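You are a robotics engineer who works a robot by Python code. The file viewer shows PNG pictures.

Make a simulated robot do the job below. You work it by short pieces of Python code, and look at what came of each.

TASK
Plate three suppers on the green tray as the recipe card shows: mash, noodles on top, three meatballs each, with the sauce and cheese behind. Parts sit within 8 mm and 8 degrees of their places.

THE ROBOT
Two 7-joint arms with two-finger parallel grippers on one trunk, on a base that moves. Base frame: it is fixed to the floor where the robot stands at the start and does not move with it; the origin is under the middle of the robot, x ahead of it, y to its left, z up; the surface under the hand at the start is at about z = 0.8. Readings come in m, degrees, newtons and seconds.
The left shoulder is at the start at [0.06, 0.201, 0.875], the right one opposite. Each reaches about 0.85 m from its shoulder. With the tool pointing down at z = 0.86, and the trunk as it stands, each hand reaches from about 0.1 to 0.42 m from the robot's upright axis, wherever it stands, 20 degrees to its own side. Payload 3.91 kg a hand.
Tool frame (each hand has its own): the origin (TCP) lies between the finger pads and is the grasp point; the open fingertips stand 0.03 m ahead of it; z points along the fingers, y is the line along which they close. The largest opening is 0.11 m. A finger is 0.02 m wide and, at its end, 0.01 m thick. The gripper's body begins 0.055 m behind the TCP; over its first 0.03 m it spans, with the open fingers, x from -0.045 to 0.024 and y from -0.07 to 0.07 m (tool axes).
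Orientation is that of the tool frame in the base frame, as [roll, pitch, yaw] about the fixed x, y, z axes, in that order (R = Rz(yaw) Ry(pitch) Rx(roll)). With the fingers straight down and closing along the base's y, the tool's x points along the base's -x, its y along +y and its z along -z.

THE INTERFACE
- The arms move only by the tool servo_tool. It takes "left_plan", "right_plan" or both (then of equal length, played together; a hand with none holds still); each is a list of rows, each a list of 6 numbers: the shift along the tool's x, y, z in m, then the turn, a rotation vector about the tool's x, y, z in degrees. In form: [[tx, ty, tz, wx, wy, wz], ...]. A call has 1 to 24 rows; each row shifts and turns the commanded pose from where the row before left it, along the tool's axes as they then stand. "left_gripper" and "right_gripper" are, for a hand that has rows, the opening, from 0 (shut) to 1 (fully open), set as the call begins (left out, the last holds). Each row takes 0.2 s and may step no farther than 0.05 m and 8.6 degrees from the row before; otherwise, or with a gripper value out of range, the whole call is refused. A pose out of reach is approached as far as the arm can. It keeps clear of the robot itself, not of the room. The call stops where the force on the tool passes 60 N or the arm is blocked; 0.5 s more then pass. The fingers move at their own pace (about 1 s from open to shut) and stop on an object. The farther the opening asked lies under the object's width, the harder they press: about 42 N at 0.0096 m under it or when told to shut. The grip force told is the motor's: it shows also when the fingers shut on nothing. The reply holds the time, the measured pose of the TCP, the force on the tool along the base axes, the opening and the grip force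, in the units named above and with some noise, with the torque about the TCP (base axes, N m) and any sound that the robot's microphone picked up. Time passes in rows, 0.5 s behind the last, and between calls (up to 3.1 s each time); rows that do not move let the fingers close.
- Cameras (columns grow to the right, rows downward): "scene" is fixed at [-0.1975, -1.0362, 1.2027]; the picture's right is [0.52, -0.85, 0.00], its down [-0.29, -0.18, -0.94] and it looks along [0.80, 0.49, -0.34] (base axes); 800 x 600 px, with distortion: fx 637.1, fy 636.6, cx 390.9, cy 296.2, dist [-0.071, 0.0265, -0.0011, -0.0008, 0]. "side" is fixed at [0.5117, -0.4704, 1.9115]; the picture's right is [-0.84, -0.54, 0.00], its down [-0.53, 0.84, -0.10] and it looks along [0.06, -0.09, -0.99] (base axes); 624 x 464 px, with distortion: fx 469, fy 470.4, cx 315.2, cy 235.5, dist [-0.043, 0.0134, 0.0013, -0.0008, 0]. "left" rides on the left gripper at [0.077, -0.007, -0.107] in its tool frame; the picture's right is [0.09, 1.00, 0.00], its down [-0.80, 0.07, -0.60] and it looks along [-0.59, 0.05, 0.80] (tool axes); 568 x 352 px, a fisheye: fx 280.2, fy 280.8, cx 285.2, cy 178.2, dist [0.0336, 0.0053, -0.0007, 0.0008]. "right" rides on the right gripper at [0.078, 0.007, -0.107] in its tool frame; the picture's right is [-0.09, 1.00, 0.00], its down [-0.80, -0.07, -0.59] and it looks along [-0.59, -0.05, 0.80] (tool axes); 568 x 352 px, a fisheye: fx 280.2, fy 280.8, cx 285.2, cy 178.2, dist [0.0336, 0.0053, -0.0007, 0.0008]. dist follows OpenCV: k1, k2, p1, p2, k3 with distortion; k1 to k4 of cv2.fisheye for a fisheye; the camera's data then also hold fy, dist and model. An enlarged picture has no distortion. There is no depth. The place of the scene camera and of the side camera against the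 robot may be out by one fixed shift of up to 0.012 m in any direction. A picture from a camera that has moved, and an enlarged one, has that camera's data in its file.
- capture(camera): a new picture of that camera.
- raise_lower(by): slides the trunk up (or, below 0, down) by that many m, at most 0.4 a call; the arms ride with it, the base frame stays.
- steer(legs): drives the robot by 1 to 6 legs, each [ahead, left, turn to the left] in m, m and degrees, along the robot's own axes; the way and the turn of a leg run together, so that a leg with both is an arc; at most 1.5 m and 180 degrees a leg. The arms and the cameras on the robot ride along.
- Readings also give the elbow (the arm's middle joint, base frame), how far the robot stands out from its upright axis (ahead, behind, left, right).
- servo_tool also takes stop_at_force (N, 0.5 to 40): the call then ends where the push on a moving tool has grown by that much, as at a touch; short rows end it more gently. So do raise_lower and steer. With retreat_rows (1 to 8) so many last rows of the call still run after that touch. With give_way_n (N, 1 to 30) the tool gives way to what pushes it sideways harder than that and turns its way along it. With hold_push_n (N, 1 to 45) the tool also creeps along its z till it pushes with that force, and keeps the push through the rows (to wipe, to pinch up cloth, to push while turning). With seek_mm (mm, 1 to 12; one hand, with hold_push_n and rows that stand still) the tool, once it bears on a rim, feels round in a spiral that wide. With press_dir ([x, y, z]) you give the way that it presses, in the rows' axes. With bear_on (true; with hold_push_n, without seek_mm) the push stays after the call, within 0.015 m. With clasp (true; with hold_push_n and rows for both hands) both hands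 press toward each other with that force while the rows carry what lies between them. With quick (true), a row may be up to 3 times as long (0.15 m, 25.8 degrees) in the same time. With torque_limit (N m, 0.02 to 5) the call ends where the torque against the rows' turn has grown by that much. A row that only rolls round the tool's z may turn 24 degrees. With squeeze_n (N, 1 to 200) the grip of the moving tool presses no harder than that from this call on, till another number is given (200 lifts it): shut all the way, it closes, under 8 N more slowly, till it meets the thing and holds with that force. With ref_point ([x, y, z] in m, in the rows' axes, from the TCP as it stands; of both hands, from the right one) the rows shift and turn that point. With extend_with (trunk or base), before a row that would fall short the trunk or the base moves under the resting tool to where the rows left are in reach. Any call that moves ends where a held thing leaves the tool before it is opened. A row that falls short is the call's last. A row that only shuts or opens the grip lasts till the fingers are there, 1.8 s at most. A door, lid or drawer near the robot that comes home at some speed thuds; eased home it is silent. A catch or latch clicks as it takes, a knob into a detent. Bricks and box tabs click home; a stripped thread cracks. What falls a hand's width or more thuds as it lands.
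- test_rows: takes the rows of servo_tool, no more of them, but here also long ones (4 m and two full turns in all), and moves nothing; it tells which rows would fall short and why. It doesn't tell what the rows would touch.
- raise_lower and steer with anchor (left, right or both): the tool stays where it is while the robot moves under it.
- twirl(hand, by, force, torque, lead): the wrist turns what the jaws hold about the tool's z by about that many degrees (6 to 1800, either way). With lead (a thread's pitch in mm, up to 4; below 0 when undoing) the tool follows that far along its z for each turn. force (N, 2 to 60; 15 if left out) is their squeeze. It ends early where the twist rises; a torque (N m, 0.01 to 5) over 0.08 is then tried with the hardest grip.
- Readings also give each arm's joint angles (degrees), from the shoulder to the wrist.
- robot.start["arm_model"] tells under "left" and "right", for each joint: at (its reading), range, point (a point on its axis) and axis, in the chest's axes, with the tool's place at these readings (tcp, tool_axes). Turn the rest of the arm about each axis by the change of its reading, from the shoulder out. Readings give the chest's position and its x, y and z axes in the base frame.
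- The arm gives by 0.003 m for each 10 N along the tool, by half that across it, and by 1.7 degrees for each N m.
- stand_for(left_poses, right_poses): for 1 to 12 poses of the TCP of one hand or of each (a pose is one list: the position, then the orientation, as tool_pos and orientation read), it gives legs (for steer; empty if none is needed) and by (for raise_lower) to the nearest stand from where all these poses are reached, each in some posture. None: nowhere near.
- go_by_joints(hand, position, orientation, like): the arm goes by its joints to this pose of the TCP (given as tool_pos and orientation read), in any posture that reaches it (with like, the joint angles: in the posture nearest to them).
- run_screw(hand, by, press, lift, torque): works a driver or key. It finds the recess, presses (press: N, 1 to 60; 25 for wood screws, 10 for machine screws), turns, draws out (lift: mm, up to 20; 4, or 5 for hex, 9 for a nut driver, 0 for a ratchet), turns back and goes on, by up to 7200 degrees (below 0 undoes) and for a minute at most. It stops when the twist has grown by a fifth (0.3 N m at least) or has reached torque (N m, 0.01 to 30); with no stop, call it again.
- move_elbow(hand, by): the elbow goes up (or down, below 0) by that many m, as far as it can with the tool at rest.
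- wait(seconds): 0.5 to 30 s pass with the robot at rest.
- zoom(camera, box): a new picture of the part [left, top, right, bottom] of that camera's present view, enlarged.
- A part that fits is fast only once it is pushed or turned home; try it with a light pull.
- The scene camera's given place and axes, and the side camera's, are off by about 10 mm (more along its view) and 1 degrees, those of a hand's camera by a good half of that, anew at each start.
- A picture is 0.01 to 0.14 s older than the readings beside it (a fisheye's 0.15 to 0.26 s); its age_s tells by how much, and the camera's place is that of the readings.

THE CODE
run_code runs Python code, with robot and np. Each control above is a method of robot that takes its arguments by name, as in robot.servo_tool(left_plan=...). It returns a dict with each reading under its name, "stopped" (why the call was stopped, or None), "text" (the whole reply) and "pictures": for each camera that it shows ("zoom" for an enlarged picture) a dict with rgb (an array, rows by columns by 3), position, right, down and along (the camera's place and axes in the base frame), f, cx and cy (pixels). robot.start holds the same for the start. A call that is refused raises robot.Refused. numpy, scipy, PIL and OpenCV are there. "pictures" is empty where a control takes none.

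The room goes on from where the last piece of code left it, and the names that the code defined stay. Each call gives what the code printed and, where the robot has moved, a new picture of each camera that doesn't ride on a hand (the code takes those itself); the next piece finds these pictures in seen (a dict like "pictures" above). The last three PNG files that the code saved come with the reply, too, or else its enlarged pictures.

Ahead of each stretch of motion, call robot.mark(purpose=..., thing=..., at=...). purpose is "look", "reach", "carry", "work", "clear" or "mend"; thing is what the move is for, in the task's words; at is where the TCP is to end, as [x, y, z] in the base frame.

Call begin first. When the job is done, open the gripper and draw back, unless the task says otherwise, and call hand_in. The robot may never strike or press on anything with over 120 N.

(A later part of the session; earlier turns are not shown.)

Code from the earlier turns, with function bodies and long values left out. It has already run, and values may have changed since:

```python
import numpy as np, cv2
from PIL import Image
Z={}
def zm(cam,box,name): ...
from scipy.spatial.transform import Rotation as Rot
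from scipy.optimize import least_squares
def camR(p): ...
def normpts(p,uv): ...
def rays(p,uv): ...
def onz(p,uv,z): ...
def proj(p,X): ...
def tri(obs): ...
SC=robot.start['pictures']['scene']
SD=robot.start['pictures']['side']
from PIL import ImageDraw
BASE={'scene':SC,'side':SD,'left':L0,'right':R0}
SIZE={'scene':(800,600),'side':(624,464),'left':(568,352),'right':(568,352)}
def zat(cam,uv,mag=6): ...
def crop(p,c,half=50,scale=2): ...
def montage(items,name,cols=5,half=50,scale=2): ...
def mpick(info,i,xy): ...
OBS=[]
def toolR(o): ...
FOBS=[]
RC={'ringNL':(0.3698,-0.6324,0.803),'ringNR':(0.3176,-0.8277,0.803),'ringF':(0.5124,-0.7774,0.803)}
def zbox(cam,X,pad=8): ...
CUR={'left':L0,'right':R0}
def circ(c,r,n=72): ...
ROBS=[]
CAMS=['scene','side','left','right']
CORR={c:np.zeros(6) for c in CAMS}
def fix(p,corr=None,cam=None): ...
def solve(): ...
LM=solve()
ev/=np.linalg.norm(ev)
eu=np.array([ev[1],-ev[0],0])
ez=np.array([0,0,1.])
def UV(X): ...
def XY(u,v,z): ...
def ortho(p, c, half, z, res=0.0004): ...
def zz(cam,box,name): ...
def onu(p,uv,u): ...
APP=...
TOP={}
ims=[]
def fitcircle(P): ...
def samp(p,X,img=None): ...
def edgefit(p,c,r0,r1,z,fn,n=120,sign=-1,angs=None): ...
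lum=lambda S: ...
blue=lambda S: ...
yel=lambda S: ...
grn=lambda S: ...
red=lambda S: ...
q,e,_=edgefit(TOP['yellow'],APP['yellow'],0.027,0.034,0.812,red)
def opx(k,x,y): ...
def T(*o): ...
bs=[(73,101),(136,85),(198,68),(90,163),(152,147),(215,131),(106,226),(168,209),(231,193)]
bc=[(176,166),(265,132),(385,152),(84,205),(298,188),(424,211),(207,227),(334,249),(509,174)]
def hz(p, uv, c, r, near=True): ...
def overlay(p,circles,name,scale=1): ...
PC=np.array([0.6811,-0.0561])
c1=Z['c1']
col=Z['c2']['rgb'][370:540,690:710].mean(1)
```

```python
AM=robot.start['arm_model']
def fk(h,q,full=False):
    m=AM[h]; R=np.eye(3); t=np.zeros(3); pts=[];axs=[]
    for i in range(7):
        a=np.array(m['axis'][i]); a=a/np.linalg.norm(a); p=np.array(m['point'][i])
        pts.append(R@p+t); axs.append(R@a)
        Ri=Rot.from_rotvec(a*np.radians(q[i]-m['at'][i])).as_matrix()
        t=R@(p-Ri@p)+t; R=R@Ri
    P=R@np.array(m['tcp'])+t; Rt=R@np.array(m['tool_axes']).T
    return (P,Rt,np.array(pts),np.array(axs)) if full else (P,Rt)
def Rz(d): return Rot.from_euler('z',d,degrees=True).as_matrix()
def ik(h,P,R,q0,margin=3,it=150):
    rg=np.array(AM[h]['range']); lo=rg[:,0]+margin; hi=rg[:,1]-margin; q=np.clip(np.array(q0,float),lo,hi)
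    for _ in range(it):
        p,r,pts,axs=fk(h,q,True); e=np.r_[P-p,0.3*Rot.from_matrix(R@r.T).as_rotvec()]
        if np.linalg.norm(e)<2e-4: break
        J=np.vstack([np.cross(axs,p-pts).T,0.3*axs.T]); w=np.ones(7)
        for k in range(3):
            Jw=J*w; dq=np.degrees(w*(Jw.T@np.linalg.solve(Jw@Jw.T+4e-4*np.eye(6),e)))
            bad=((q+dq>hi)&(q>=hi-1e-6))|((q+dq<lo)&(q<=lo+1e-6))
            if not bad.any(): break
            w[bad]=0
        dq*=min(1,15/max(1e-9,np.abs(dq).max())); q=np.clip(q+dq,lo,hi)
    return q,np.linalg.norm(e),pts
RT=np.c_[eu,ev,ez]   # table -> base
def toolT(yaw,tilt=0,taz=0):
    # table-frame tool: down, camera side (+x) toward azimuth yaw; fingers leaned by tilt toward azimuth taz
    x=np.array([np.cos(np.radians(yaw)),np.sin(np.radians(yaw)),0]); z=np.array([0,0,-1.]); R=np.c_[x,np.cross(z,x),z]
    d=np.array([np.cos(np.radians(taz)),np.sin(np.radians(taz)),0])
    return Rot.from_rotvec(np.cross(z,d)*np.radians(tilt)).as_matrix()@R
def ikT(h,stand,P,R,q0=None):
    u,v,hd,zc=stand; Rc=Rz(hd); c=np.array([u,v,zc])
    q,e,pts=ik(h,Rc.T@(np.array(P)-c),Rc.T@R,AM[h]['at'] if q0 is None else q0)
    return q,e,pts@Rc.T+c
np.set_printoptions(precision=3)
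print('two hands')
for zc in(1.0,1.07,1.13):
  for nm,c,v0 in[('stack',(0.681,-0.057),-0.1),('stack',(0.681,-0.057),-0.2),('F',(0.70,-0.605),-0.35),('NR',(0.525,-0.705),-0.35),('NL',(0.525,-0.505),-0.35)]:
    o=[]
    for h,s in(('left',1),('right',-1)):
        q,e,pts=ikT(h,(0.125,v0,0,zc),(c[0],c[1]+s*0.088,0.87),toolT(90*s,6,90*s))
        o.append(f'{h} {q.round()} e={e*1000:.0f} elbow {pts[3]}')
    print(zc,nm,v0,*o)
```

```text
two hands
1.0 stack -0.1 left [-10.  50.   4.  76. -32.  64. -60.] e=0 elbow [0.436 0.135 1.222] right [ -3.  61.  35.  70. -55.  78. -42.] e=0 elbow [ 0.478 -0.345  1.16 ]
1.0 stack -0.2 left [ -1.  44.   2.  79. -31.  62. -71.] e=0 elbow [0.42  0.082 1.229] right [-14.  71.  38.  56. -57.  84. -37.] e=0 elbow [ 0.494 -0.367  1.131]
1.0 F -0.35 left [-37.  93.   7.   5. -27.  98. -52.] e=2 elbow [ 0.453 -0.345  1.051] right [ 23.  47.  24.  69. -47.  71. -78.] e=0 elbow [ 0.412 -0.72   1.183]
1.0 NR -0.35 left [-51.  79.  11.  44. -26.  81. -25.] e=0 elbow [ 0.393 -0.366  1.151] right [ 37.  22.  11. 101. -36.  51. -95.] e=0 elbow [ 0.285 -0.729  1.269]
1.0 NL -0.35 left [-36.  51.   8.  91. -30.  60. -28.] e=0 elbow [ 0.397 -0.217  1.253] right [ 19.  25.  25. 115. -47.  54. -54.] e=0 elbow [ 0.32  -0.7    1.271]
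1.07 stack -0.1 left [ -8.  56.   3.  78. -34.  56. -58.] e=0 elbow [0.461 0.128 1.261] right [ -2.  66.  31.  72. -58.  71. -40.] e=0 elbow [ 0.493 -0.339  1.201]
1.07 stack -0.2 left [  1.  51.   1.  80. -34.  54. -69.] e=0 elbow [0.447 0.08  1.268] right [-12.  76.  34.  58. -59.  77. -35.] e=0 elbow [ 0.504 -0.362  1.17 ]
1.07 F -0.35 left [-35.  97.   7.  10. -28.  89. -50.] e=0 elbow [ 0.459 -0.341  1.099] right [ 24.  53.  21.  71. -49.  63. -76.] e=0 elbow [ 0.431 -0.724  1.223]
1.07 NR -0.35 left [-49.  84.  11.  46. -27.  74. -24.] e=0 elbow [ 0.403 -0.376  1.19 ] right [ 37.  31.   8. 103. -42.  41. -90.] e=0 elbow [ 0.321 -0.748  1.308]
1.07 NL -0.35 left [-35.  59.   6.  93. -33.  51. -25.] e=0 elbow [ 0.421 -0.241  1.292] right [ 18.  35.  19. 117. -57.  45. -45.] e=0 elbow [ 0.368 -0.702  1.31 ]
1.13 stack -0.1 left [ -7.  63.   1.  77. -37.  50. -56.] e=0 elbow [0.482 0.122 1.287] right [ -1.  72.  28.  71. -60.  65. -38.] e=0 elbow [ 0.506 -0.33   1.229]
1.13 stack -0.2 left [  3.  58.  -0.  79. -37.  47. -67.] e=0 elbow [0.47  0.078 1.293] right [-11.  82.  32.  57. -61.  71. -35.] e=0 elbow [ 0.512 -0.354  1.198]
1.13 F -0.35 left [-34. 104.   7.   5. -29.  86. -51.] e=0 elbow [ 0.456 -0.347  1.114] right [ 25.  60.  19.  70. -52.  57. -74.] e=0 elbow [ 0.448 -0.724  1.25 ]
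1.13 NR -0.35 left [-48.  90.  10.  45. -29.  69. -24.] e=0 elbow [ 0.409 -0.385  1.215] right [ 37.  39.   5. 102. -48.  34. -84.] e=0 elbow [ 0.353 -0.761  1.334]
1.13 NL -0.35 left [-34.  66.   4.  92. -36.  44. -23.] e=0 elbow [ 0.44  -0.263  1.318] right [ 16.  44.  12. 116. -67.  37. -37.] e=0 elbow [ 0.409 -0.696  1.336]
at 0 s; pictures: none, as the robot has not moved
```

```python
BALLS=np.array([[0.9176,0.0037],[0.9283,-0.0392],[0.9398,-0.0811],[0.8751,-0.0079],[0.8861,-0.05],[0.897,-0.0927],[0.8328,-0.0188],[0.8442,-0.0608],[0.8547,-0.1036]])
def best_ik(h,stand,P,R,n=6,seed=0):
    rng=np.random.default_rng(seed); best=None
    for i in range(n):
        q0=np.array([60,60,0,60,0,60,0.]) if i==0 else np.array([rng.uniform(-30,120),rng.uniform(20,110),rng.uniform(-60,60),rng.uniform(20,80),rng.uniform(-60,60),rng.uniform(30,100),rng.uniform(-120,120)])
        q,e,pts=ikT(h,stand,P,R,q0)
        if best is None or e<best[1]-2e-4: best=(q,e,pts)
        if e<3e-4: break
    return best
for stand in[(0.135,-0.16,-90,1.07),(0.135,-0.22,-90,1.07),(0.11,-0.2,-70,1.07)]:
    print(stand)
    for nm,P in[('b0',(*BALLS[0],0.856)),('b2',(*BALLS[2],0.856)),('b6',(*BALLS[6],0.856)),('mash3',(0.843,-0.215,0.85)),('nest3',(0.945,-0.323,0.85)),('cheese',(0.981,-0.236,0.88)),('F',(0.7,-0.605,0.88)),('NR',(0.525,-0.705,0.88)),('NL',(0.525,-0.505,0.88)),('yel',(0.7365,-0.76,0.88))]:
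        q,e,pts=best_ik('left',stand,P,toolT(180)); print('  ',nm,q.round(),round(e*1000),pts[3])
print('single stand, two hands')
for stand in[(0.125,-0.31,0,1.07),(0.125,-0.34,0,1.07)]:
  for nm,c,az in[('stack',(0.681,-0.057),75),('mid',(0.47,-0.1),80),('mid',(0.47,-0.3),90),('F',(0.70,-0.605),90),('NR',(0.525,-0.705),90),('NL',(0.525,-0.505),90)]:
    o=[]
    for h,a in(('left',az),('right',az-180)):
        d=np.array([np.cos(np.radians(a)),np.sin(np.radians(a))])
        q,e,pts=ikT(h,stand,(*(c+0.099*d),0.865),toolT(a,12,a+180))
        o.append(f'{h} {q.round()} e={e*1000:.0f} elbow {pts[3]}')
    print(stand[1],nm,*o)
```

```text
(0.135, -0.16, -90, 1.07)
   b0 [111.  56.  -4.  34.  11.  72. -24.] 0 [ 0.648 -0.119  1.159]
   b2 [102.  54.  -5.  36.   9.  71. -16.] 0 [ 0.657 -0.162  1.165]
   b6 [111.  39.  -3.  69.  12.  53. -29.] 0 [ 0.615 -0.141  1.247]
   mash3 [86. 35. -7. 78.  6. 48. -4.] 0 [ 0.613 -0.233  1.265]
   nest3 [77. 54. -8. 37.  4. 69.  9.] 0 [ 0.656 -0.28   1.165]
   cheese [87. 61. -7. 16.  6. 83.  1.] 0 [ 0.671 -0.232  1.122]
   F [ 32.  42. -17.  71.  -5.  55.  50.] 0 [ 0.535 -0.411  1.265]
   NR [  8.  48. -21.  73.  -5.  53.  72.] 0 [ 0.447 -0.467  1.271]
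   NL [  8.  24. -27. 117. -11.  31.  67.] 0 [ 0.462 -0.357  1.352]
   yel [ 34.  75. -14.   5.  -3.  87.  54.] 19 [ 0.538 -0.49   1.092]
(0.135, -0.22, -90, 1.07)
   b0 [117.  66.  -3.  14.  12.  82. -27.] 0 [ 0.643 -0.139  1.104]
   b2 [108.  60.  -4.  25.  10.  76. -21.] 0 [ 0.656 -0.188  1.136]
   b6 [118.  44.  -3.  61.  14.  58. -35.] 0 [ 0.616 -0.17   1.227]
   mash3 [ 94.  35.  -6.  77.   8.  48. -12.] 0 [ 0.615 -0.265  1.262]
   nest3 [83. 52. -8. 41.  5. 67.  2.] 0 [ 0.657 -0.311  1.175]
   cheese [93. 62. -6. 14.  7. 84. -5.] 0 [ 0.672 -0.262  1.117]
   F [ 35.  35. -17.  83.  -5.  48.  46.] 0 [ 0.537 -0.438  1.292]
   NR [  7.  40. -22.  88.  -6.  46.  71.] 0 [ 0.451 -0.495  1.304]
   NL [ 10.  18. -30. 126. -15.  26.  64.] 0 [ 0.466 -0.382  1.365]
   yel [ 34.  61. -15.  32.  -3.  75.  51.] 0 [ 0.547 -0.525  1.166]
(0.11, -0.2, -70, 1.07)
   b0 [ 87.  56.  -3.  31.   2.  73. -18.] 0 [ 0.634 -0.089  1.152]
   b2 [ 78.  57.  -4.  30.  -0.  74. -10.] 0 [ 0.644 -0.131  1.148]
   b6 [ 86.  38.  -3.  68.   2.  54. -19.] 0 [ 0.596 -0.101  1.247]
   mash3 [61. 39. -8. 73. -4. 50.  6.] 0 [ 0.604 -0.191  1.254]
   nest3 [55. 65. -8. 20. -4. 78. 13.] 0 [ 0.648 -0.254  1.12 ]
   cheese [64. 68. -6.  5. -3. 87.  4.] 11 [ 0.657 -0.211  1.092]
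   F [ 14.  54. -14.  59.  -8.  61.  52.] 0 [ 0.533 -0.39   1.236]
   NR [ -8.  60. -17.  62.  -6.  59.  72.] 0 [ 0.441 -0.45   1.244]
   NL [ -7.  35. -23. 109. -12.  35.  67.] 0 [ 0.455 -0.339  1.34 ]
   yel [ 14.  81. -12.   5.  -8.  83.  54.] 49 [ 0.52  -0.458  1.091]
single stand, two hands
-0.31 stack left [  22.   56.    8.   59.  -17.   67. -115.] e=0 elbow [0.443 0.057 1.212] right [-15.  78.  36.  62. -54.  59. -15.] e=0 elbow [ 0.502 -0.452  1.168]
-0.31 mid left [  20.   28.   -6.  116.  -10.   35. -116.] e=0 elbow [0.333 0.045 1.332] right [-19.  59.  31. 109. -64.  39.  16.] e=0 elbow [ 0.459 -0.479  1.265]
-0.31 mid left [ -8.  35.   2. 127. -26.  21. -56.] e=0 elbow [ 0.378 -0.038  1.338] right [  4.  39.  19. 126. -48.  26. -33.] e=0 elbow [ 0.394 -0.613  1.315]
-0.31 F left [-29.  87.  14.  31. -23.  68. -50.] e=0 elbow [ 0.479 -0.257  1.141] right [  33.   56.   21.   58.  -27.   67. -101.] e=0 elbow [ 0.418 -0.719  1.197]
-0.31 NR left [-44.  80.  15.  58. -25.  52. -25.] e=0 elbow [ 0.421 -0.305  1.207] right [  47.   36.    7.   85.  -12.   54. -125.] e=0 elbow [ 0.319 -0.742  1.276]
-0.31 NL left [-28.  57.  10.  98. -28.  33. -32.] e=0 elbow [ 0.433 -0.167  1.29 ] right [ 30.  32.  12. 111. -23.  37. -92.] e=0 elbow [ 0.337 -0.693  1.31 ]
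-0.34 stack left [  24.   57.    7.   55.  -16.   69. -119.] e=0 elbow [0.441 0.036 1.204] right [-19.  81.  38.  55. -55.  62. -15.] e=0 elbow [ 0.5   -0.455  1.155]
-0.34 mid left [  22.   28.   -8.  113.   -8.   37. -122.] e=0 elbow [0.33  0.021 1.33 ] right [-22.  63.  33. 104. -64.  42.  17.] e=0 elbow [ 0.464 -0.488  1.253]
-0.34 mid left [ -3.  33.   1. 128. -24.  21. -64.] e=0 elbow [ 0.368 -0.049  1.339] right [ -0.  42.  21. 125. -51.  28. -26.] e=0 elbow [ 0.407 -0.627  1.309]
-0.34 F left [-26.  82.  14.  40. -23.  64. -50.] e=0 elbow [ 0.485 -0.259  1.163] right [ 31.  55.  21.  63. -28.  65. -97.] e=0 elbow [ 0.42  -0.742  1.204]
-0.34 NR left [-42.  75.  14.  66. -26.  48. -25.] e=0 elbow [ 0.427 -0.314  1.225] right [  45.   35.    7.   90.  -13.   51. -122.] e=0 elbow [ 0.319 -0.764  1.285]
-0.34 NL left [-25.  54.   9. 102. -28.  32. -35.] e=0 elbow [ 0.431 -0.176  1.297] right [ 27.  32.  13. 113. -26.  35. -85.] e=0 elbow [ 0.345 -0.716  1.311]
at 0 s; pictures: none, as the robot has not moved
```

```python
np.set_printoptions(precision=4)
q=fix(SC)
for uv in[(24,520),(12,470),(0,447),(0,540),(20,588)]:
    d=rays(q,uv)[0]
    print(uv,[ (q['position']+d*(y-q['position'][1])/d[1]).round(3) for y in(-0.2,-0.1,0,0.1)])
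for z in(0,0.08,0.31):
    print('paper',z,UV(onz(fix(Z['r1']),[(256,56),(398,87),(402,140),(269,107),(454,146),(212,95),(130,96),(100,90),(480,160)],z))[:,:2].round(3).tolist())
print('table front edge',UV(onz(fix(Z['s4']),[(0,421),(200,230),(438,0)],0.80)))
print('card BL',T((SC,(461,324)),(SD,(286,198))),'card TL',onu(SC,[(521,161)],0.93),onu(SC,[(521,161)],0.96),'card BR',T((SC,(715,419)),(SD,(411,88))))
print('wall',UV(onz(fix(Z['c3']|{'cam':'scene'}),[(800,219),(404,104)],0.80)))
p=zz('scene',[0,380,140,600],'c9')
p=zz('side',[150,110,310,230],'s5')
print(UV(onz(fix(p),[(100,400)],0.8)))
```

```text
(24, 520) [array([ 0.142, -0.2  ,  0.619]), array([ 0.182, -0.1  ,  0.548]), array([0.222, 0.   , 0.478]), array([0.263, 0.1  , 0.407])]
(12, 470) [array([ 0.143, -0.2  ,  0.702]), array([ 0.184, -0.1  ,  0.641]), array([0.224, 0.   , 0.581]), array([0.265, 0.1  , 0.52 ])]
(0, 447) [array([ 0.136, -0.2  ,  0.742]), array([ 0.175, -0.1  ,  0.687]), array([0.215, 0.   , 0.631]), array([0.255, 0.1  , 0.575])]
(0, 540) [array([ 0.105, -0.2  ,  0.609]), array([ 0.141, -0.1  ,  0.538]), array([0.177, 0.   , 0.466]), array([0.213, 0.1  , 0.394])]
(20, 588) [array([ 0.113, -0.2  ,  0.518]), array([ 0.15 , -0.1  ,  0.435]), array([0.187, 0.   , 0.353]), array([0.223, 0.1  , 0.27 ])]
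paper 0 [[0.315, -1.222], [0.315, -0.874], [0.432, -0.883], [0.418, -1.23], [0.421, -0.737], [0.417, -1.371], [0.457, -1.59], [0.457, -1.662], [0.443, -0.664]]
paper 0.08 [[0.316, -1.164], [0.316, -0.838], [0.426, -0.846], [0.413, -1.171], [0.416, -0.71], [0.412, -1.303], [0.449, -1.508], [0.449, -1.574], [0.436, -0.642]]
paper 0.31 [[0.32, -0.996], [0.32, -0.735], [0.407, -0.742], [0.397, -1.001], [0.399, -0.633], [0.396, -1.107], [0.426, -1.27], [0.426, -1.323], [0.415, -0.578]]
table front edge [[ 0.4015  0.001   0.8   ]
 [ 0.4    -0.3487  0.8   ]
 [ 0.4007 -0.7899  0.8   ]]
card BL (array([ 0.8236, -0.4058,  0.8121]), [1.5, 1.5]) card TL [[ 0.93   -0.433   1.0701]] [[ 0.96   -0.4115  1.0654]] card BR (array([ 0.819 , -0.8179,  0.8049]), [3.5, 3.5])
wall [[ 1.029  -0.1113  0.8   ]
 [ 1.0297  0.0707  0.8   ]]
[[ 0.9775 -0.183   0.8   ]]
at 0 s; pictures: c9.png, s5.png
```

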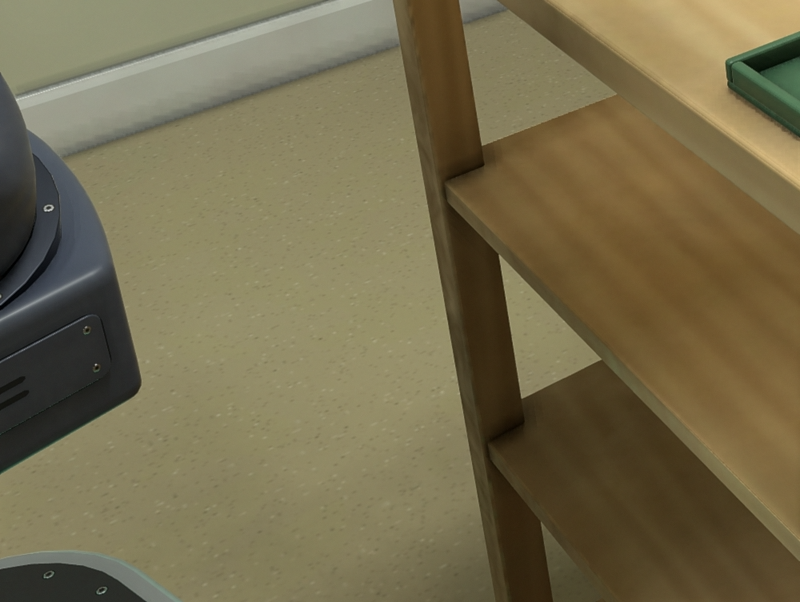

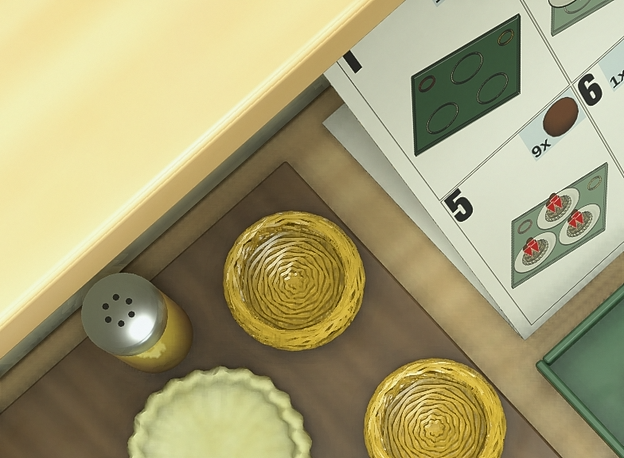

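```python
LAST=dict(robot.start)
def upd(r,show=True):
    global LAST
    LAST=r
    if show: status()
    return r
def pose(h,r=None):
    r=r or LAST
    return RT.T@np.array(r[h+'_tool_pos']),RT.T@toolR(r[h+'_orientation'])
def stand(r=None):
    r=r or LAST; c=RT.T@np.array(r['chest position']); x=RT.T@np.array(r['chest axes'][0])
    return c[0],c[1],np.degrees(np.arctan2(x[1],x[0])),c[2]
def status():
    r=LAST; print('t',r['clock'],'stopped',r['stopped'],'stand',np.round(stand(),4),r['robot x, y, heading'])
    for h in('left','right'):
        P,R=pose(h)
        print(' ',h,P.round(4),'z',R[:,2].round(3),'yaw',round(np.degrees(np.arctan2(R[1,0],R[0,0])),1),'F',(RT.T@r[h+'_ft_force']).round(1),'M',(RT.T@r[h+'_torque']).round(2),'w',r[h+'_width'],'g',r[h+'_finger_force'],'q',np.round(r[h+'_joint angles']).astype(int).tolist())
    ex=[l for l in r['text'].split('\n') if not any(l.startswith(k) for k in('clock','left_','right_','trunk travel','robot x','stands out','chest'))]
    if ex: print('  ',ex)
def leg_to(u,v,hd,frm=None):
    u0,v0,h0,_=frm or stand(); th=np.radians(hd-h0); d=(Rz(-h0)@[u-u0,v-v0,0])[:2]
    V=np.eye(2) if abs(th)<1e-4 else np.array([[np.sin(th),-(1-np.cos(th))],[1-np.cos(th),np.sin(th)]])/th
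    a=np.linalg.solve(V,d); return [float(a[0]),float(a[1]),float(hd-h0)]
def mark(p,t,at): robot.mark(purpose=p,thing=t,at=[float(x) for x in RT@np.array(at)])
mark('reach','top plate of the stack',(0.681,-0.057,0.87))
upd(robot.raise_lower(by=0.19,anchor='both'))
leg=leg_to(0.12,-0.32,0); print(leg)
upd(robot.steer(legs=[leg]))
print(LAST['text'])
```

```text
t 3.5 stopped None stand [ 0.0026 -0.0017 14.941   1.0643] [-0.0016, -0.0016, -0.3]
  left [0.4424 0.0582 1.0833] z [-0.002  0.001 -1.   ] yaw -165.1 F [-0.3 -0.2  0.6] M [0. 0. 0.] w 0.11 g 0.2 q [-43, 40, -5, 76, -12, 78, 43]
  right [ 0.4063 -0.3158  1.1216] z [-0.004  0.001 -1.   ] yaw -165.1 F [-0.4  0.1  0.5] M [-0.02  0.03 -0.01] w 0.1102 g 0.1 q [37, -7, 13, 100, -17, 79, -22]
[0.07520798873768614, -0.331817654851095, -14.941040262447629]
t 6.1 stopped None stand [ 0.118  -0.3219 -0.1889  1.0625] [0.029, -0.3406, -15.2]
  left [ 0.5597 -0.3805  1.0852] z [-0.002  0.003 -1.   ] yaw 179.8 F [0.2 0.4 0.8] M [ 0.01 -0.02  0.02] w 0.11 g 0.0 q [-43, 40, -5, 76, -12, 78, 43]
  right [ 0.426  -0.7331  1.1218] z [-0.002  0.002 -1.   ] yaw 179.9 F [ 0.2 -0.4 -0.9] M [0.03 0.02 0.  ] w 0.1102 g 0.0 q [37, -7, 13, 100, -17, 79, -23]
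clock: 6.1
left_tool_pos: [0.4427, -0.5119, 1.0852]
left_orientation: [179.8, -0.1, 164.9]
left_ft_force: [0.3, 0.3, 0.8]
left_torque: [0.0, -0.02, 0.02]
left_width: 0.11
left_finger_force: 0.0
left_joint angles: [-43.2, 39.9, -5.3, 75.8, -12.5, 77.6, 42.9]
left_elbow: [0.2785, -0.2526, 1.3562]
right_tool_pos: [0.2226, -0.8182, 1.1218]
right_orientation: [179.9, -0.1, 165.0]
right_ft_force: [0.1, -0.4, -0.9]
right_torque: [0.03, 0.01, 0.0]
right_width: 0.1102
right_finger_force: 0.0
right_joint angles: [37.4, -7.3, 12.8, 99.9, -16.8, 79.1, -22.6]
right_elbow: [-0.0215, -0.6317, 1.387]
trunk travel left (down, up): [-0.507, 0.083]
robot x, y, heading: [0.029, -0.3406, -15.2]
stands out: [0.496, 0.287, 0.298, 0.481]
chest position: [0.031, -0.3414, 1.0625]
chest axes: [[0.9653, -0.261, -0.0014], [0.261, 0.9653, 0.0013], [0.001, -0.0016, 1.0]]
at 6 s; pictures: scene, side
```

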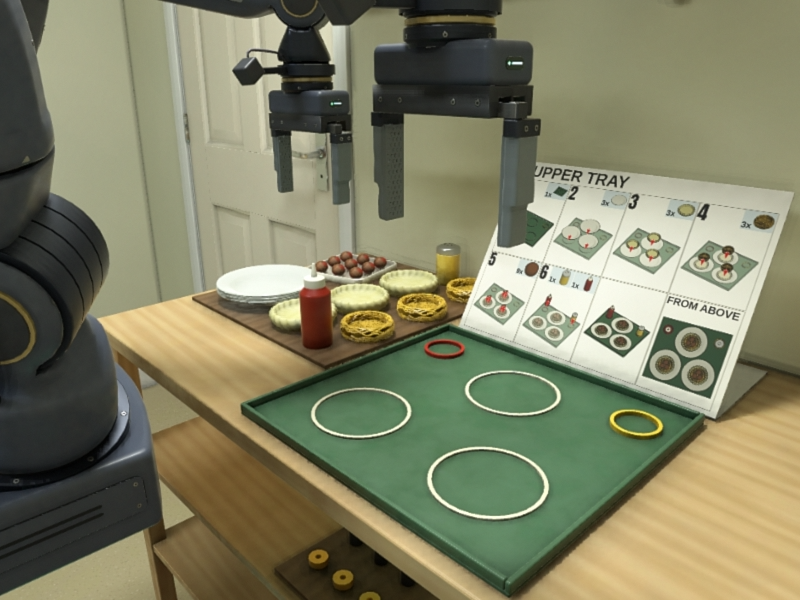

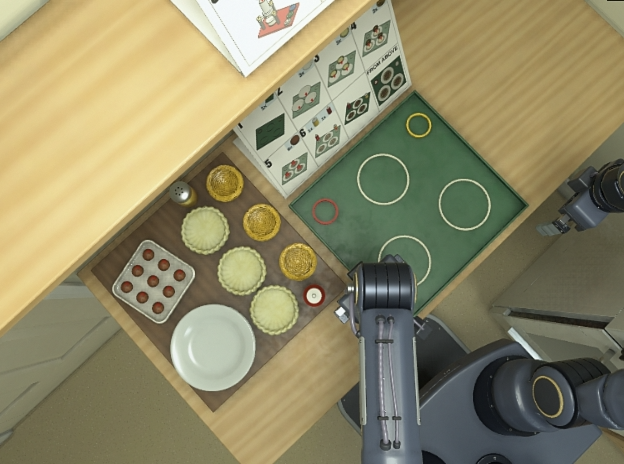

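```python
def cap(h):
    p=robot.capture(camera=h)['pictures'][h]; p['cam']=h; CUR[h]=p; return p
def ringobs(cam,k):
    c=LM[k]; p=zbox(cam,circ(c,0.07),4)
    g=p['rgb'].astype(float); m=(g[...,0]>195)&(g[...,2]>140)&(g[...,1]>190)
    ys,xs=np.nonzero(m)
    if len(xs)<50: return None
    Xw=onz(fix(p),np.c_[xs,ys],c[2]); rr=np.hypot(*(Xw[:,:2]-c[:2]).T); keep=np.abs(rr-0.0595)<0.007; xs,ys,Xw=xs[keep],ys[keep],Xw[keep]
    if len(xs)<50: return None
    ang=np.arctan2(Xw[:,1]-c[1],Xw[:,0]-c[0]); b=((ang+np.pi)/(2*np.pi)*36).astype(int)
    uv=np.array([[xs[b==j].mean(),ys[b==j].mean()] for j in range(36) if (b==j).sum()>10 and (b==(j+1)%36).sum()>10 and (b==(j-1)%36).sum()>10])
    if len(uv)<8: return None
    q,e=fitcircle(onz(fix(p),uv,c[2])); print(cam,k,len(uv),((q[:2]-c[:2])*1000).round(1),q[2].round(4),e.std().round(5))
    return (k,p,uv)
for h in('left','right'): cap(h)
Image.fromarray(np.vstack([CUR['left']['rgb'],CUR['right']['rgb']])).save('hc.png')
new=[]
for h,k in[('left','ringNL'),('left','ringNR'),('left','ringF'),('right','ringNL'),('right','ringNR')]:
    try:
        o=ringobs(h,k)
        if o: new.append(o)
    except Exception as e: print(h,k,e)
def fingeritems(cam='scene',hands=('left','right'),mag=6):
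    items=[];F=[]
    for h in hands:
        P=np.array(LAST[h+'_tool_pos']);R=toolR(LAST[h+'_orientation']); w=LAST[h+'_width']/2+0.0003
        for sy in(1,-1):
            p=zat(cam,proj(fix(BASE[cam]),P+R@[0,sy*w,0.03])[0],mag)
            for sx in(1,-1):
                items.append((f'{h} y{sy} x{sx}',p,proj(fix(p),P+R@[sx*0.0095,sy*w,0.03])[0])); F.append((P,R,sx,sy))
    return items,F
items,F=fingeritems(); info3=montage(items,'m4.png',cols=4,half=35,scale=4)
```

```text
left ringNL 31 [ 0.5 -3.5] 0.0595 0.00015
left ringNR 36 [-0.2 -3.2] 0.0595 4e-05
left ringF 22 [ 0.2 -4.3] 0.0595 2e-05
right ringNL 30 [-0.4 -4.3] 0.0591 7e-05
right ringNR 36 [-0.8 -3. ] 0.059 3e-05
at 6 s; pictures: hc.png, m4.png
```

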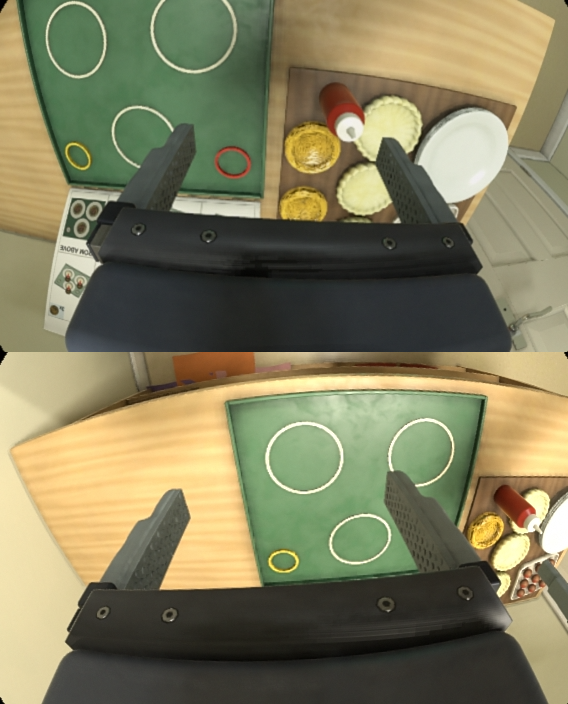

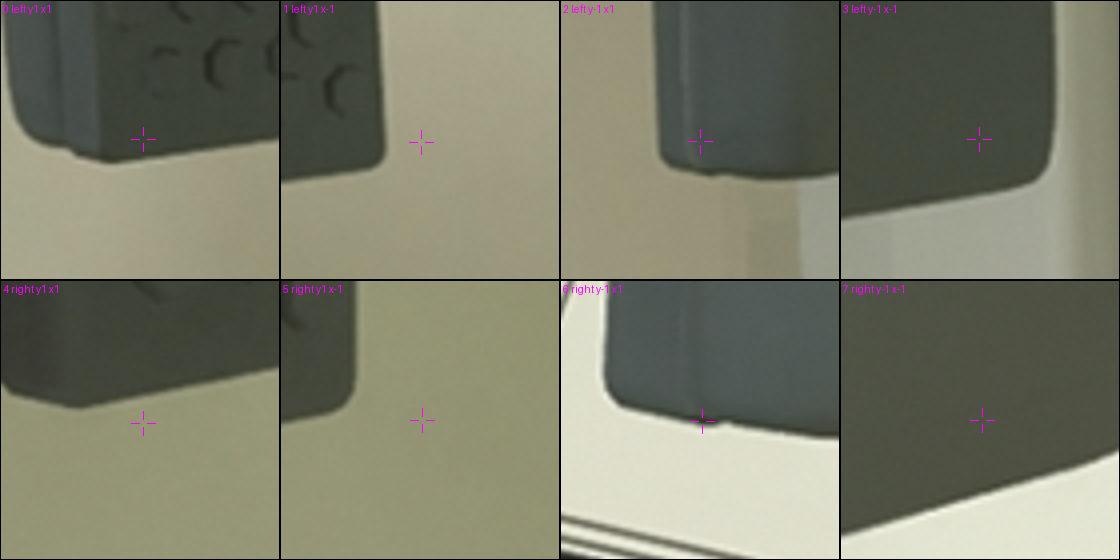

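```python
GS={0:np.zeros(3),1:np.array([0,0.0035,0])}; ST=1
def Gof(g): return Rz(np.degrees(g[2])),np.array([g[0],g[1],0])
def fix(p,corr=None,cam=None,gs=None):
    cam=cam or p['cam']; c=(CORR if corr is None else corr)[cam]
    R=camR(p); q=dict(p); pos=np.array(p['position'])+R.T@c[:3]
    Rn=Rot.from_rotvec(c[3:]).as_matrix()@R
    if cam in('left','right'):
        A,b=Gof((gs or GS)[p.get('st',0)]); pos=A@pos+b; Rn=Rn@A.T
    q['position']=pos; q['right'],q['down'],q['along']=Rn; return q
def tag(p,cam):
    p['cam']=cam; p['st']=ST; return p
def cap(h):
    CUR[h]=tag(robot.capture(camera=h)['pictures'][h],h); return CUR[h]
def zbox(cam,X,pad=8):
    uv=proj(fix(BASE[cam] if cam in('scene','side') else CUR[cam]),X); W,H=SIZE[cam]
    b=[max(0,int(uv[:,0].min()-pad)),max(0,int(uv[:,1].min()-pad)),min(W,int(uv[:,0].max()+pad)),min(H,int(uv[:,1].max()+pad))]
    return tag(robot.zoom(camera=cam,box=b)['pictures']['zoom'],cam)
_zat=zat
def zat(cam,uv,mag=6): return tag(_zat(cam,uv,mag),cam)
def zz(cam,box,name):
    p=tag(robot.zoom(camera=cam,box=box)['pictures']['zoom'],cam); Z[name]=p
    Image.fromarray(p['rgb']).save(name+'.png'); return p
for o in new: o[1]['st']=1
for h in CUR: CUR[h]['st']=1
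ROBS+=new
FOBS=[o+(0,) for o in FOBS]
for i,xy in[(0,(106,164)),(1,(386,166)),(2,(661,166)),(4,(74,409)),(5,(356,409)),(6,(605,403))]:
    p,uv=mpick(info3,i,xy); FOBS.append((p,uv,*F[i],1))
# bottle tip from both hands
items=[]
for h in('left','right'):
    p=zat(h,proj(fix(CUR[h]),LM['tip'])[0]); items.append(('tip '+h,p,proj(fix(p),LM['tip'])[0]))
for k in('boardNL','boardNR'):
    p=zat('left',proj(fix(CUR['left']),LM[k])[0]); items.append((k+' left',p,proj(fix(p),LM[k])[0]))
info4=montage(items,'m5.png',cols=4,half=35,scale=4)
```

```text
at 6 s; pictures: m5.png
```

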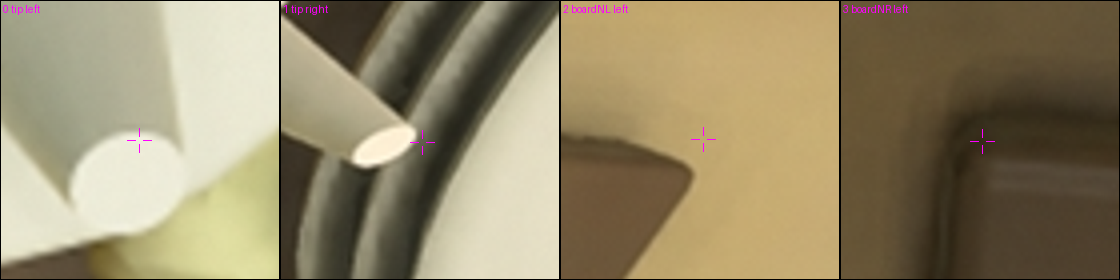

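```python
for i,xy in[(0,(127,183)),(1,(384,146)),(2,(690,176)),(3,(980,163))]:
    p,uv=mpick(info4,i,xy); OBS.append((info4[i][0].split()[0],p,uv))
OBS.append(('cheese',)+opx('cheese',151,154)); OBS.append(('cheese',Z['c8'],np.array((427.5,74))))
for i,(b,c) in enumerate(zip(bs,[(265,132),(385,152),(509,174),(176,166),(298,188),(424,211),(84,205),(207,227),(334,249)])):
    if i in(0,2,6,8): OBS.append((f'ball{i}',)+opx('balls',*b)); OBS.append((f'ball{i}',Z['c3'],np.array(c,float)))
LEVEL=['tray','board','ball']
def solve(verbose=True):
    keys=sorted({o[0] for o in OBS}); sts=[s for s in GS if s!=0]
    X0=np.array([tri([(fix(p),uv) for k,p,uv in OBS if k==kk])[0] for kk in keys])
    rk=list(RC); n0=24+3*len(sts)
    x0=np.r_[np.concatenate([CORR[c] for c in CAMS]),np.concatenate([GS[s] for s in sts]),X0.ravel(),np.array([LM[k][:2] for k in rk]).ravel(),0.809,0.0595,0.0095,0.0553,0.03]
    def res(x,verbose=False):
        corr={c:x[6*i:6*i+6] for i,c in enumerate(CAMS)}
        gs={0:np.zeros(3)}|{s:x[24+3*i:27+3*i] for i,s in enumerate(sts)}
        X=x[n0:n0+3*len(keys)].reshape(-1,3); rc=x[n0+3*len(keys):-5].reshape(-1,2); rz,rr,fx,fy,fz=x[-5:]
        out=[x[24:n0]/0.02]
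        for c in CAMS:
            s=(0.012,0.015) if c in('scene','side') else (0.005,0.008)
            out+= [corr[c][:3]/s[0],corr[c][3:]/s[1]]
        for k,p,uv in OBS:
            q=fix(p,corr,gs=gs); Xk=X[keys.index(k)]; d=np.linalg.norm(Xk-q['position'])
            e=(proj(q,Xk)[0]-uv)/p['f']*d; out.append(e/0.0005)
            if verbose and np.abs(e).max()>0.0005: print(k,p['cam'],p.get('st'),np.round(e*1000,2))
        for k,p,uv in ROBS:
            q=fix(p,corr,gs=gs); W=onz(q,uv,rz); e=np.hypot(*(W[:,:2]-rc[rk.index(k)]).T)-rr; out.append(e/(0.0015 if p['cam'] in('left','right') else 0.0008))
            if verbose: print(k,p['cam'],p.get('st'),np.round(e.std()*1000,2),np.round(e.mean()*1000,2))
        for p,uv,P,R,sx,sy,s in FOBS:
            A,b=Gof(gs[s]); yy=sy*fy if abs(sy)==1 else sy+np.sign(sy)*(fy-0.055)
            q=fix(p,corr,gs=gs); Xk=A@(P+R@[sx*fx,yy,fz])+b; d=np.linalg.norm(Xk-q['position'])
            e=(proj(q,Xk)[0]-uv)/p['f']*d; out.append(e/(0.0005 if p['cam']=='scene' else 0.0002))
            if verbose and np.abs(e).max()>0.0003: print('finger',p['cam'],s,np.round(e*1000,2))
        out.append([(fx-0.01)/0.0005,(fy-0.0555)/0.0007,(fz-0.03)/0.0003])
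        for grp in LEVEL:
            zz_=np.array([X[keys.index(k)][2] for k in keys if k.startswith(grp)]); out.append((zz_-zz_.mean())/0.0004)
        return np.concatenate(out)
    f=least_squares(res,x0,x_scale=0.001,loss='soft_l1',f_scale=2)
    res(f.x,verbose)
    for i,c in enumerate(CAMS): CORR[c]=f.x[6*i:6*i+6]; print(c,CORR[c][:3]*1000,np.degrees(CORR[c][3:]))
    for i,s in enumerate(sts): GS[s]=f.x[24+3*i:27+3*i]; print('G',s,GS[s][:2]*1000,np.degrees(GS[s][2]))
    L=dict(zip(keys,f.x[n0:n0+3*len(keys)].reshape(-1,3)))
    for k,c in zip(rk,f.x[n0+3*len(keys):-5].reshape(-1,2)): L[k]=np.r_[c,f.x[-5]]
    print(f.x[-5:])
    for k,v in L.items(): print(k,UV(v))
    return L
LM=solve()
```

```text
boardNL left None [0.02 1.07]
trayNL side None [0.69 0.32]
trayNL right None [-0.08  0.85]
trayNR side None [0.73 1.13]
trayNR right None [-0.1   0.74]
trayFR scene None [-0.57  0.44]
trayFR side None [ 0.03 -0.66]
ringNL scene None 0.09 0.01
ringNL side None 0.09 0.03
ringNL right None 0.31 0.03
ringNR scene None 0.04 0.04
ringNR side None 0.12 0.02
ringNR right None 0.39 -0.09
ringF scene None 0.09 0.03
ringF side None 0.08 0.0
ringF right None 0.15 -0.15
ringNL left 1 0.19 0.04
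ringNR left 1 0.18 0.04
ringF left 1 0.1 0.01
ringNL right 1 0.2 -0.17
ringNR right 1 0.28 -0.29
finger scene 0 [0.63 0.19]
finger scene 0 [-0.03  0.51]
finger scene 0 [-0.39  0.03]
finger scene 0 [0.07 0.83]
finger scene 1 [-0.67 -1.38]
finger scene 1 [-0.71 -1.38]
finger scene 1 [-0.47 -1.24]
finger scene 1 [0.55 0.27]
scene [-4.3252 -3.5382 11.0525] [-0.335   0.6497 -0.3263]
side [-6.9393  3.289  11.3178] [-0.3866  0.2484 -0.3136]
left [-2.7677  1.6823 -4.8625] [-0.2267 -0.0479 -0.6073]
right [-0.6156 -0.5717  8.293 ] [ 0.3012 -0.0953 -0.2786]
G 1 [-0.7908  3.1668] 0.12209007133723102
[0.8097 0.0594 0.0095 0.0554 0.03  ]
ball0 [0.9168 0.004  0.8275]
ball2 [ 0.9391 -0.0806  0.8275]
ball6 [ 0.8322 -0.0185  0.8274]
ball8 [ 0.8544 -0.103   0.8277]
boardNL [0.5742 0.0474 0.8082]
boardNR [ 0.5745 -0.3678  0.8085]
cheese [ 0.9806 -0.235   0.8881]
tip [ 0.6118 -0.2994  0.9382]
trayFL [ 0.803  -0.398   0.8174]
trayFR [ 0.8037 -0.8092  0.8174]
trayNL [ 0.4206 -0.3986  0.8169]
trayNR [ 0.4209 -0.8096  0.8171]
ringNL [ 0.5249 -0.5048  0.8097]
ringNR [ 0.5253 -0.7035  0.8097]
ringF [ 0.7    -0.6038  0.8097]
at 6 s; pictures: none, as the robot has not moved
```

```python
from scipy.spatial.transform import Slerp
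HOFF={'left':np.zeros(3),'right':np.zeros(3)}
def pose(h,r=None):
    r=r or LAST; A,b=Gof(GS[ST])
    return RT.T@(A@np.array(r[h+'_tool_pos'])+b)+HOFF[h],RT.T@A@toolR(r[h+'_orientation'])
def stand(r=None):
    r=r or LAST; A,b=Gof(GS[ST]); c=RT.T@(A@np.array(r['chest position'])+b); x=RT.T@A@np.array(r['chest axes'][0])
    return c[0],c[1],np.degrees(np.arctan2(x[1],x[0])),c[2]
def mark(p,t,at):
    A,b=Gof(GS[ST]); robot.mark(purpose=p,thing=t,at=[round(float(x),4) for x in A.T@(RT@np.array(at)-b)])
def poly(pts,rad=0.05,n=12):
    # polyline with rounded corners -> function of s in 0..1 (by arc length)
    pts=[np.array(p,float) for p in pts]; out=[pts[0]]
    rads=rad if hasattr(rad,'__len__') else [rad]*(len(pts)-2)
    for i in range(1,len(pts)-1):
        a,b,c=pts[i-1:i+2]; la=np.linalg.norm(b-a); lc=np.linalg.norm(c-b); r=rads[i-1]
        ra,rc=(r if hasattr(r,'__len__') else (r,r))
        ra=min(ra,la*(1 if i==1 else 0.5)); rc=min(rc,lc*(1 if i==len(pts)-2 else 0.5))
        p0=b+(a-b)/max(la,1e-9)*ra; p1=b+(c-b)/max(lc,1e-9)*rc
        for t in np.linspace(0,1,n): out.append((1-t)**2*p0+2*t*(1-t)*b+t*t*p1)
    out.append(pts[-1]); out=np.array(out); L=np.r_[0,np.cumsum(np.linalg.norm(np.diff(out,axis=0),axis=1))]
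    L=L/L[-1] if L[-1]>0 else np.linspace(0,1,len(L))
    return lambda s:np.array([np.interp(s,L,out[:,k]) for k in range(3)])
def sstep(s,a=0,b=1):
    t=np.clip((s-a)/(b-a),0,1); return t*t*(3-2*t)
def lin(s,a=0,b=1): return float(np.clip((s-a)/(b-a),0,1))
def hpath(P0,R0,via,R1,rad=0.05,ra=0,rb=1):
    f=poly([P0]+list(via),rad); w=Rot.from_matrix(R1@R0.T).as_rotvec()
    return lambda s:(f(s),Rot.from_rotvec(w*(0.5*lin(s,ra,rb)+0.5*sstep(s,ra,rb))).as_matrix()@R0)
def sample(paths,step=0.042,turn=7.8,ramp=2.0,rampend=None,maxrows=24):
    S=np.linspace(0,1,301); cost=np.zeros(300)
    for f in paths.values():
        ps=[f(s) for s in S]; P=np.array([p[0] for p in ps]); R=Rot.from_matrix(np.array([p[1] for p in ps]))
        cost=np.maximum(cost,np.maximum(np.linalg.norm(np.diff(P,axis=0),axis=1)/step,np.degrees((R[1:]*R[:-1].inv()).magnitude())/turn))
    C=np.r_[0,np.cumsum(cost+1e-9)]; rampend=ramp if rampend is None else rampend
    for n in range(1,200):
        i=np.arange(n); w=np.minimum(1,np.minimum((i+0.7)/(ramp+0.7),(n-1-i+0.5)/(rampend+0.5)))
        if w.sum()>=C[-1]: break
    ss=np.interp(np.r_[0,np.cumsum(w)]/w.sum()*C[-1],C,S)
    return {h:[f(s) for s in ss] for h,f in paths.items()}
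def torows(ps):
    return [[float(x) for x in np.r_[R0.T@(P1-P0),np.degrees(Rot.from_matrix(R0.T@R1).as_rotvec())]] for (P0,R0),(P1,R1) in zip(ps[:-1],ps[1:])]
def plans(S): return {h+'_plan':torows(ps) for h,ps in S.items()}
def test(S):
    pl=plans(S); n=len(next(iter(pl.values())))
    if n>24:
        idx=np.round(np.linspace(0,n,25)).astype(int); pl=plans({h:[ps[i] for i in idx] for h,ps in S.items()})
    r=robot.test_rows(**pl); print(n,'rows:',r['text'])
def run(S,show=True,**kw):
    pl=plans(S); n=len(next(iter(pl.values()))); assert n<=24,n
    return upd(robot.servo_tool(**pl,**kw),show)
q,e,_=edgefit(TOP['plate'],(0.681,-0.0564),0.088,0.102,0.8435,lum,angs=np.arange(-20,200,3)); print('plate far/left edge',q,e.std())
q,e,_=edgefit(TOP['plate'],(0.681,-0.0564),0.088,0.102,0.8435,lum); print('plate all',q,e.std())
PC=q[:2]
print([hz(Z['c2'],(700,y),PC,0.095) for y in(400,409,419,438,448,459,478,488,492)],hz(c1,(400,141),PC,0.094,False))
AL=12; DC=np.sqrt(0.095**2-0.055**2)
def clasp_pose(c,azL,h,ztip,gap=0,al=None):
    a=azL if h=='left' else azL-180; al=AL if al is None else al
    R=toolT(a,al,a+180); d=np.array([np.cos(np.radians(a)),np.sin(np.radians(a)),0])
    tip=np.array([c[0],c[1],ztip])+d*(DC+gap-0.0035*np.tan(np.radians(al)))
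    return tip-R@[-0.01,0,0.03],R
paths={}
for h in('left','right'):
    P0,R0=pose(h); P1,R1=clasp_pose(PC,74,h,0.856,0.004); print(h,P1)
    up=P1+[0,0,0.14]
    paths[h]=hpath(P0,R0,[up,P1],R1,rad=[(0.15,0.11)],rb=0.9)
S=sample(paths); test(S)
for h in S: print(np.array([p[0] for p in S[h]]).round(3)[::2].tolist())
```

```text
plate far/left edge [ 0.6807 -0.0561  0.0946] 0.00011017334819680562
plate all [ 0.6805 -0.0567  0.0949] 0.0004357013263687182
[0.8446, 0.8432, 0.8417, 0.8388, 0.8373, 0.8356, 0.8327, 0.8312, 0.8306] 0.8444
left [0.7072 0.0363 0.8833]
right [ 0.6538 -0.1497  0.8833]
21 rows: every row is in reach
[[0.559, -0.376, 1.085], [0.568, -0.352, 1.082], [0.588, -0.297, 1.073], [0.607, -0.242, 1.065], [0.627, -0.188, 1.057], [0.645, -0.137, 1.049], [0.663, -0.086, 1.041], [0.682, -0.033, 1.024], [0.698, 0.012, 0.99], [0.706, 0.034, 0.936], [0.707, 0.036, 0.889]]
[[0.426, -0.729, 1.122], [0.439, -0.697, 1.116], [0.468, -0.623, 1.104], [0.496, -0.55, 1.091], [0.524, -0.479, 1.079], [0.551, -0.412, 1.068], [0.578, -0.343, 1.056], [0.606, -0.27, 1.043], [0.634, -0.201, 1.015], [0.652, -0.156, 0.954], [0.654, -0.15, 0.891]]
at 6 s; pictures: scene, side
```

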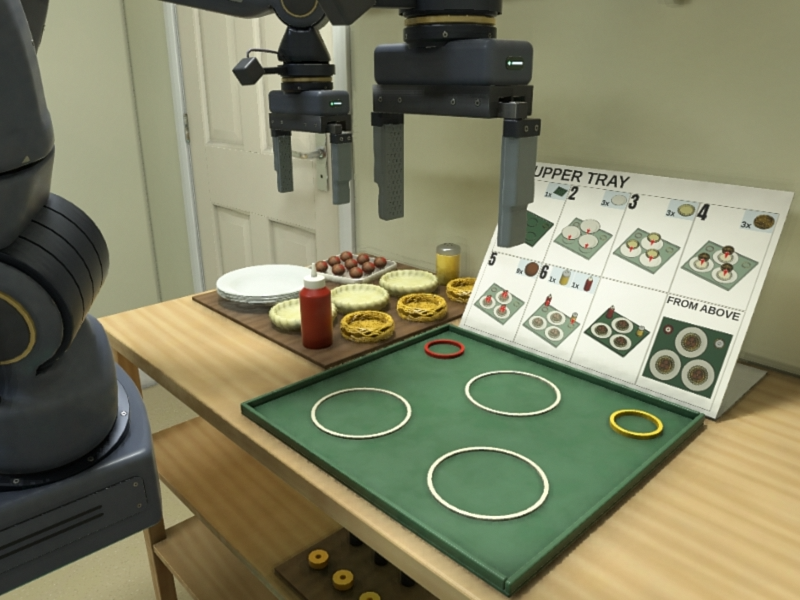

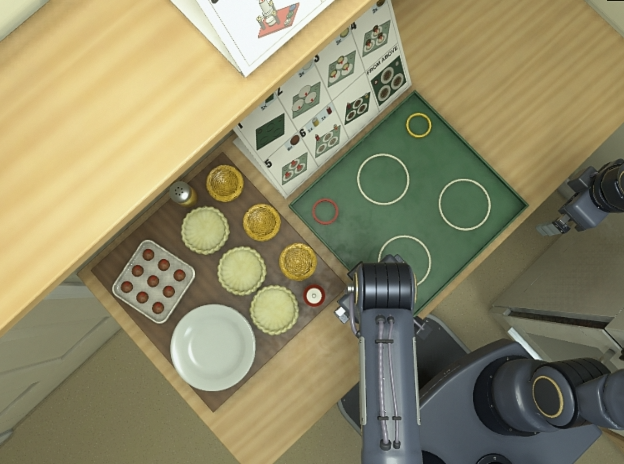

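```python
PC=np.array([0.6807,-0.0562])
paths={}
for h in('left','right'):
    P0,R0=pose(h); P1,R1=clasp_pose(PC,74,h,0.856,0.004)
    paths[h]=hpath(P0,R0,[P1+[0,0,0.14],P1],R1,rad=[(0.15,0.11)],rb=0.9)
S=sample(paths)
mark('reach','top plate of the stack',clasp_pose(PC,74,'right',0.84)[0])
run(S)
for h in S:
    P,R=pose(h); print(h,(P-S[h][-1][0])*1000,np.degrees(Rot.from_matrix(R@S[h][-1][1].T).as_rotvec()))
p=zz('scene',[205,225,340,325],'a')
for h in('left','right'): cap(h)
Image.fromarray(np.vstack([CUR['left']['rgb'],CUR['right']['rgb']])).save('hc.png')
```

```text
t 11.5 stopped None stand [ 0.118  -0.3158 -0.0543  1.0639] [0.029, -0.3405, -15.2]
  left [0.7065 0.038  0.8812] z [-0.056 -0.205 -0.977] yaw 74.2 F [-0.3 -0.2 -0.8] M [-0.04 -0.04  0.  ] w 0.11 g 0.1 q [23, 55, 10, 56, -18, 71, -116]
  right [ 0.6549 -0.1475  0.8851] z [ 0.056  0.198 -0.979] yaw -106.2 F [-0.   0.5 -0.5] M [ 0.06 -0.06 -0.01] w 0.1102 g 0.1 q [-19, 76, 34, 58, -50, 62, -16]
   ["left joints allow a turn about the tool's z of: [60.0, -320.0]", "right joints allow a turn about the tool's z of: [230.0, -160.0]"]
left [-0.8438  1.1991 -2.0653] [-0.3153 -0.0117  0.1842]
right [0.8169 1.6725 1.8347] [-0.0689  0.1217 -0.2162]
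at 12 s; pictures: scene, side, a.png, hc.png
```

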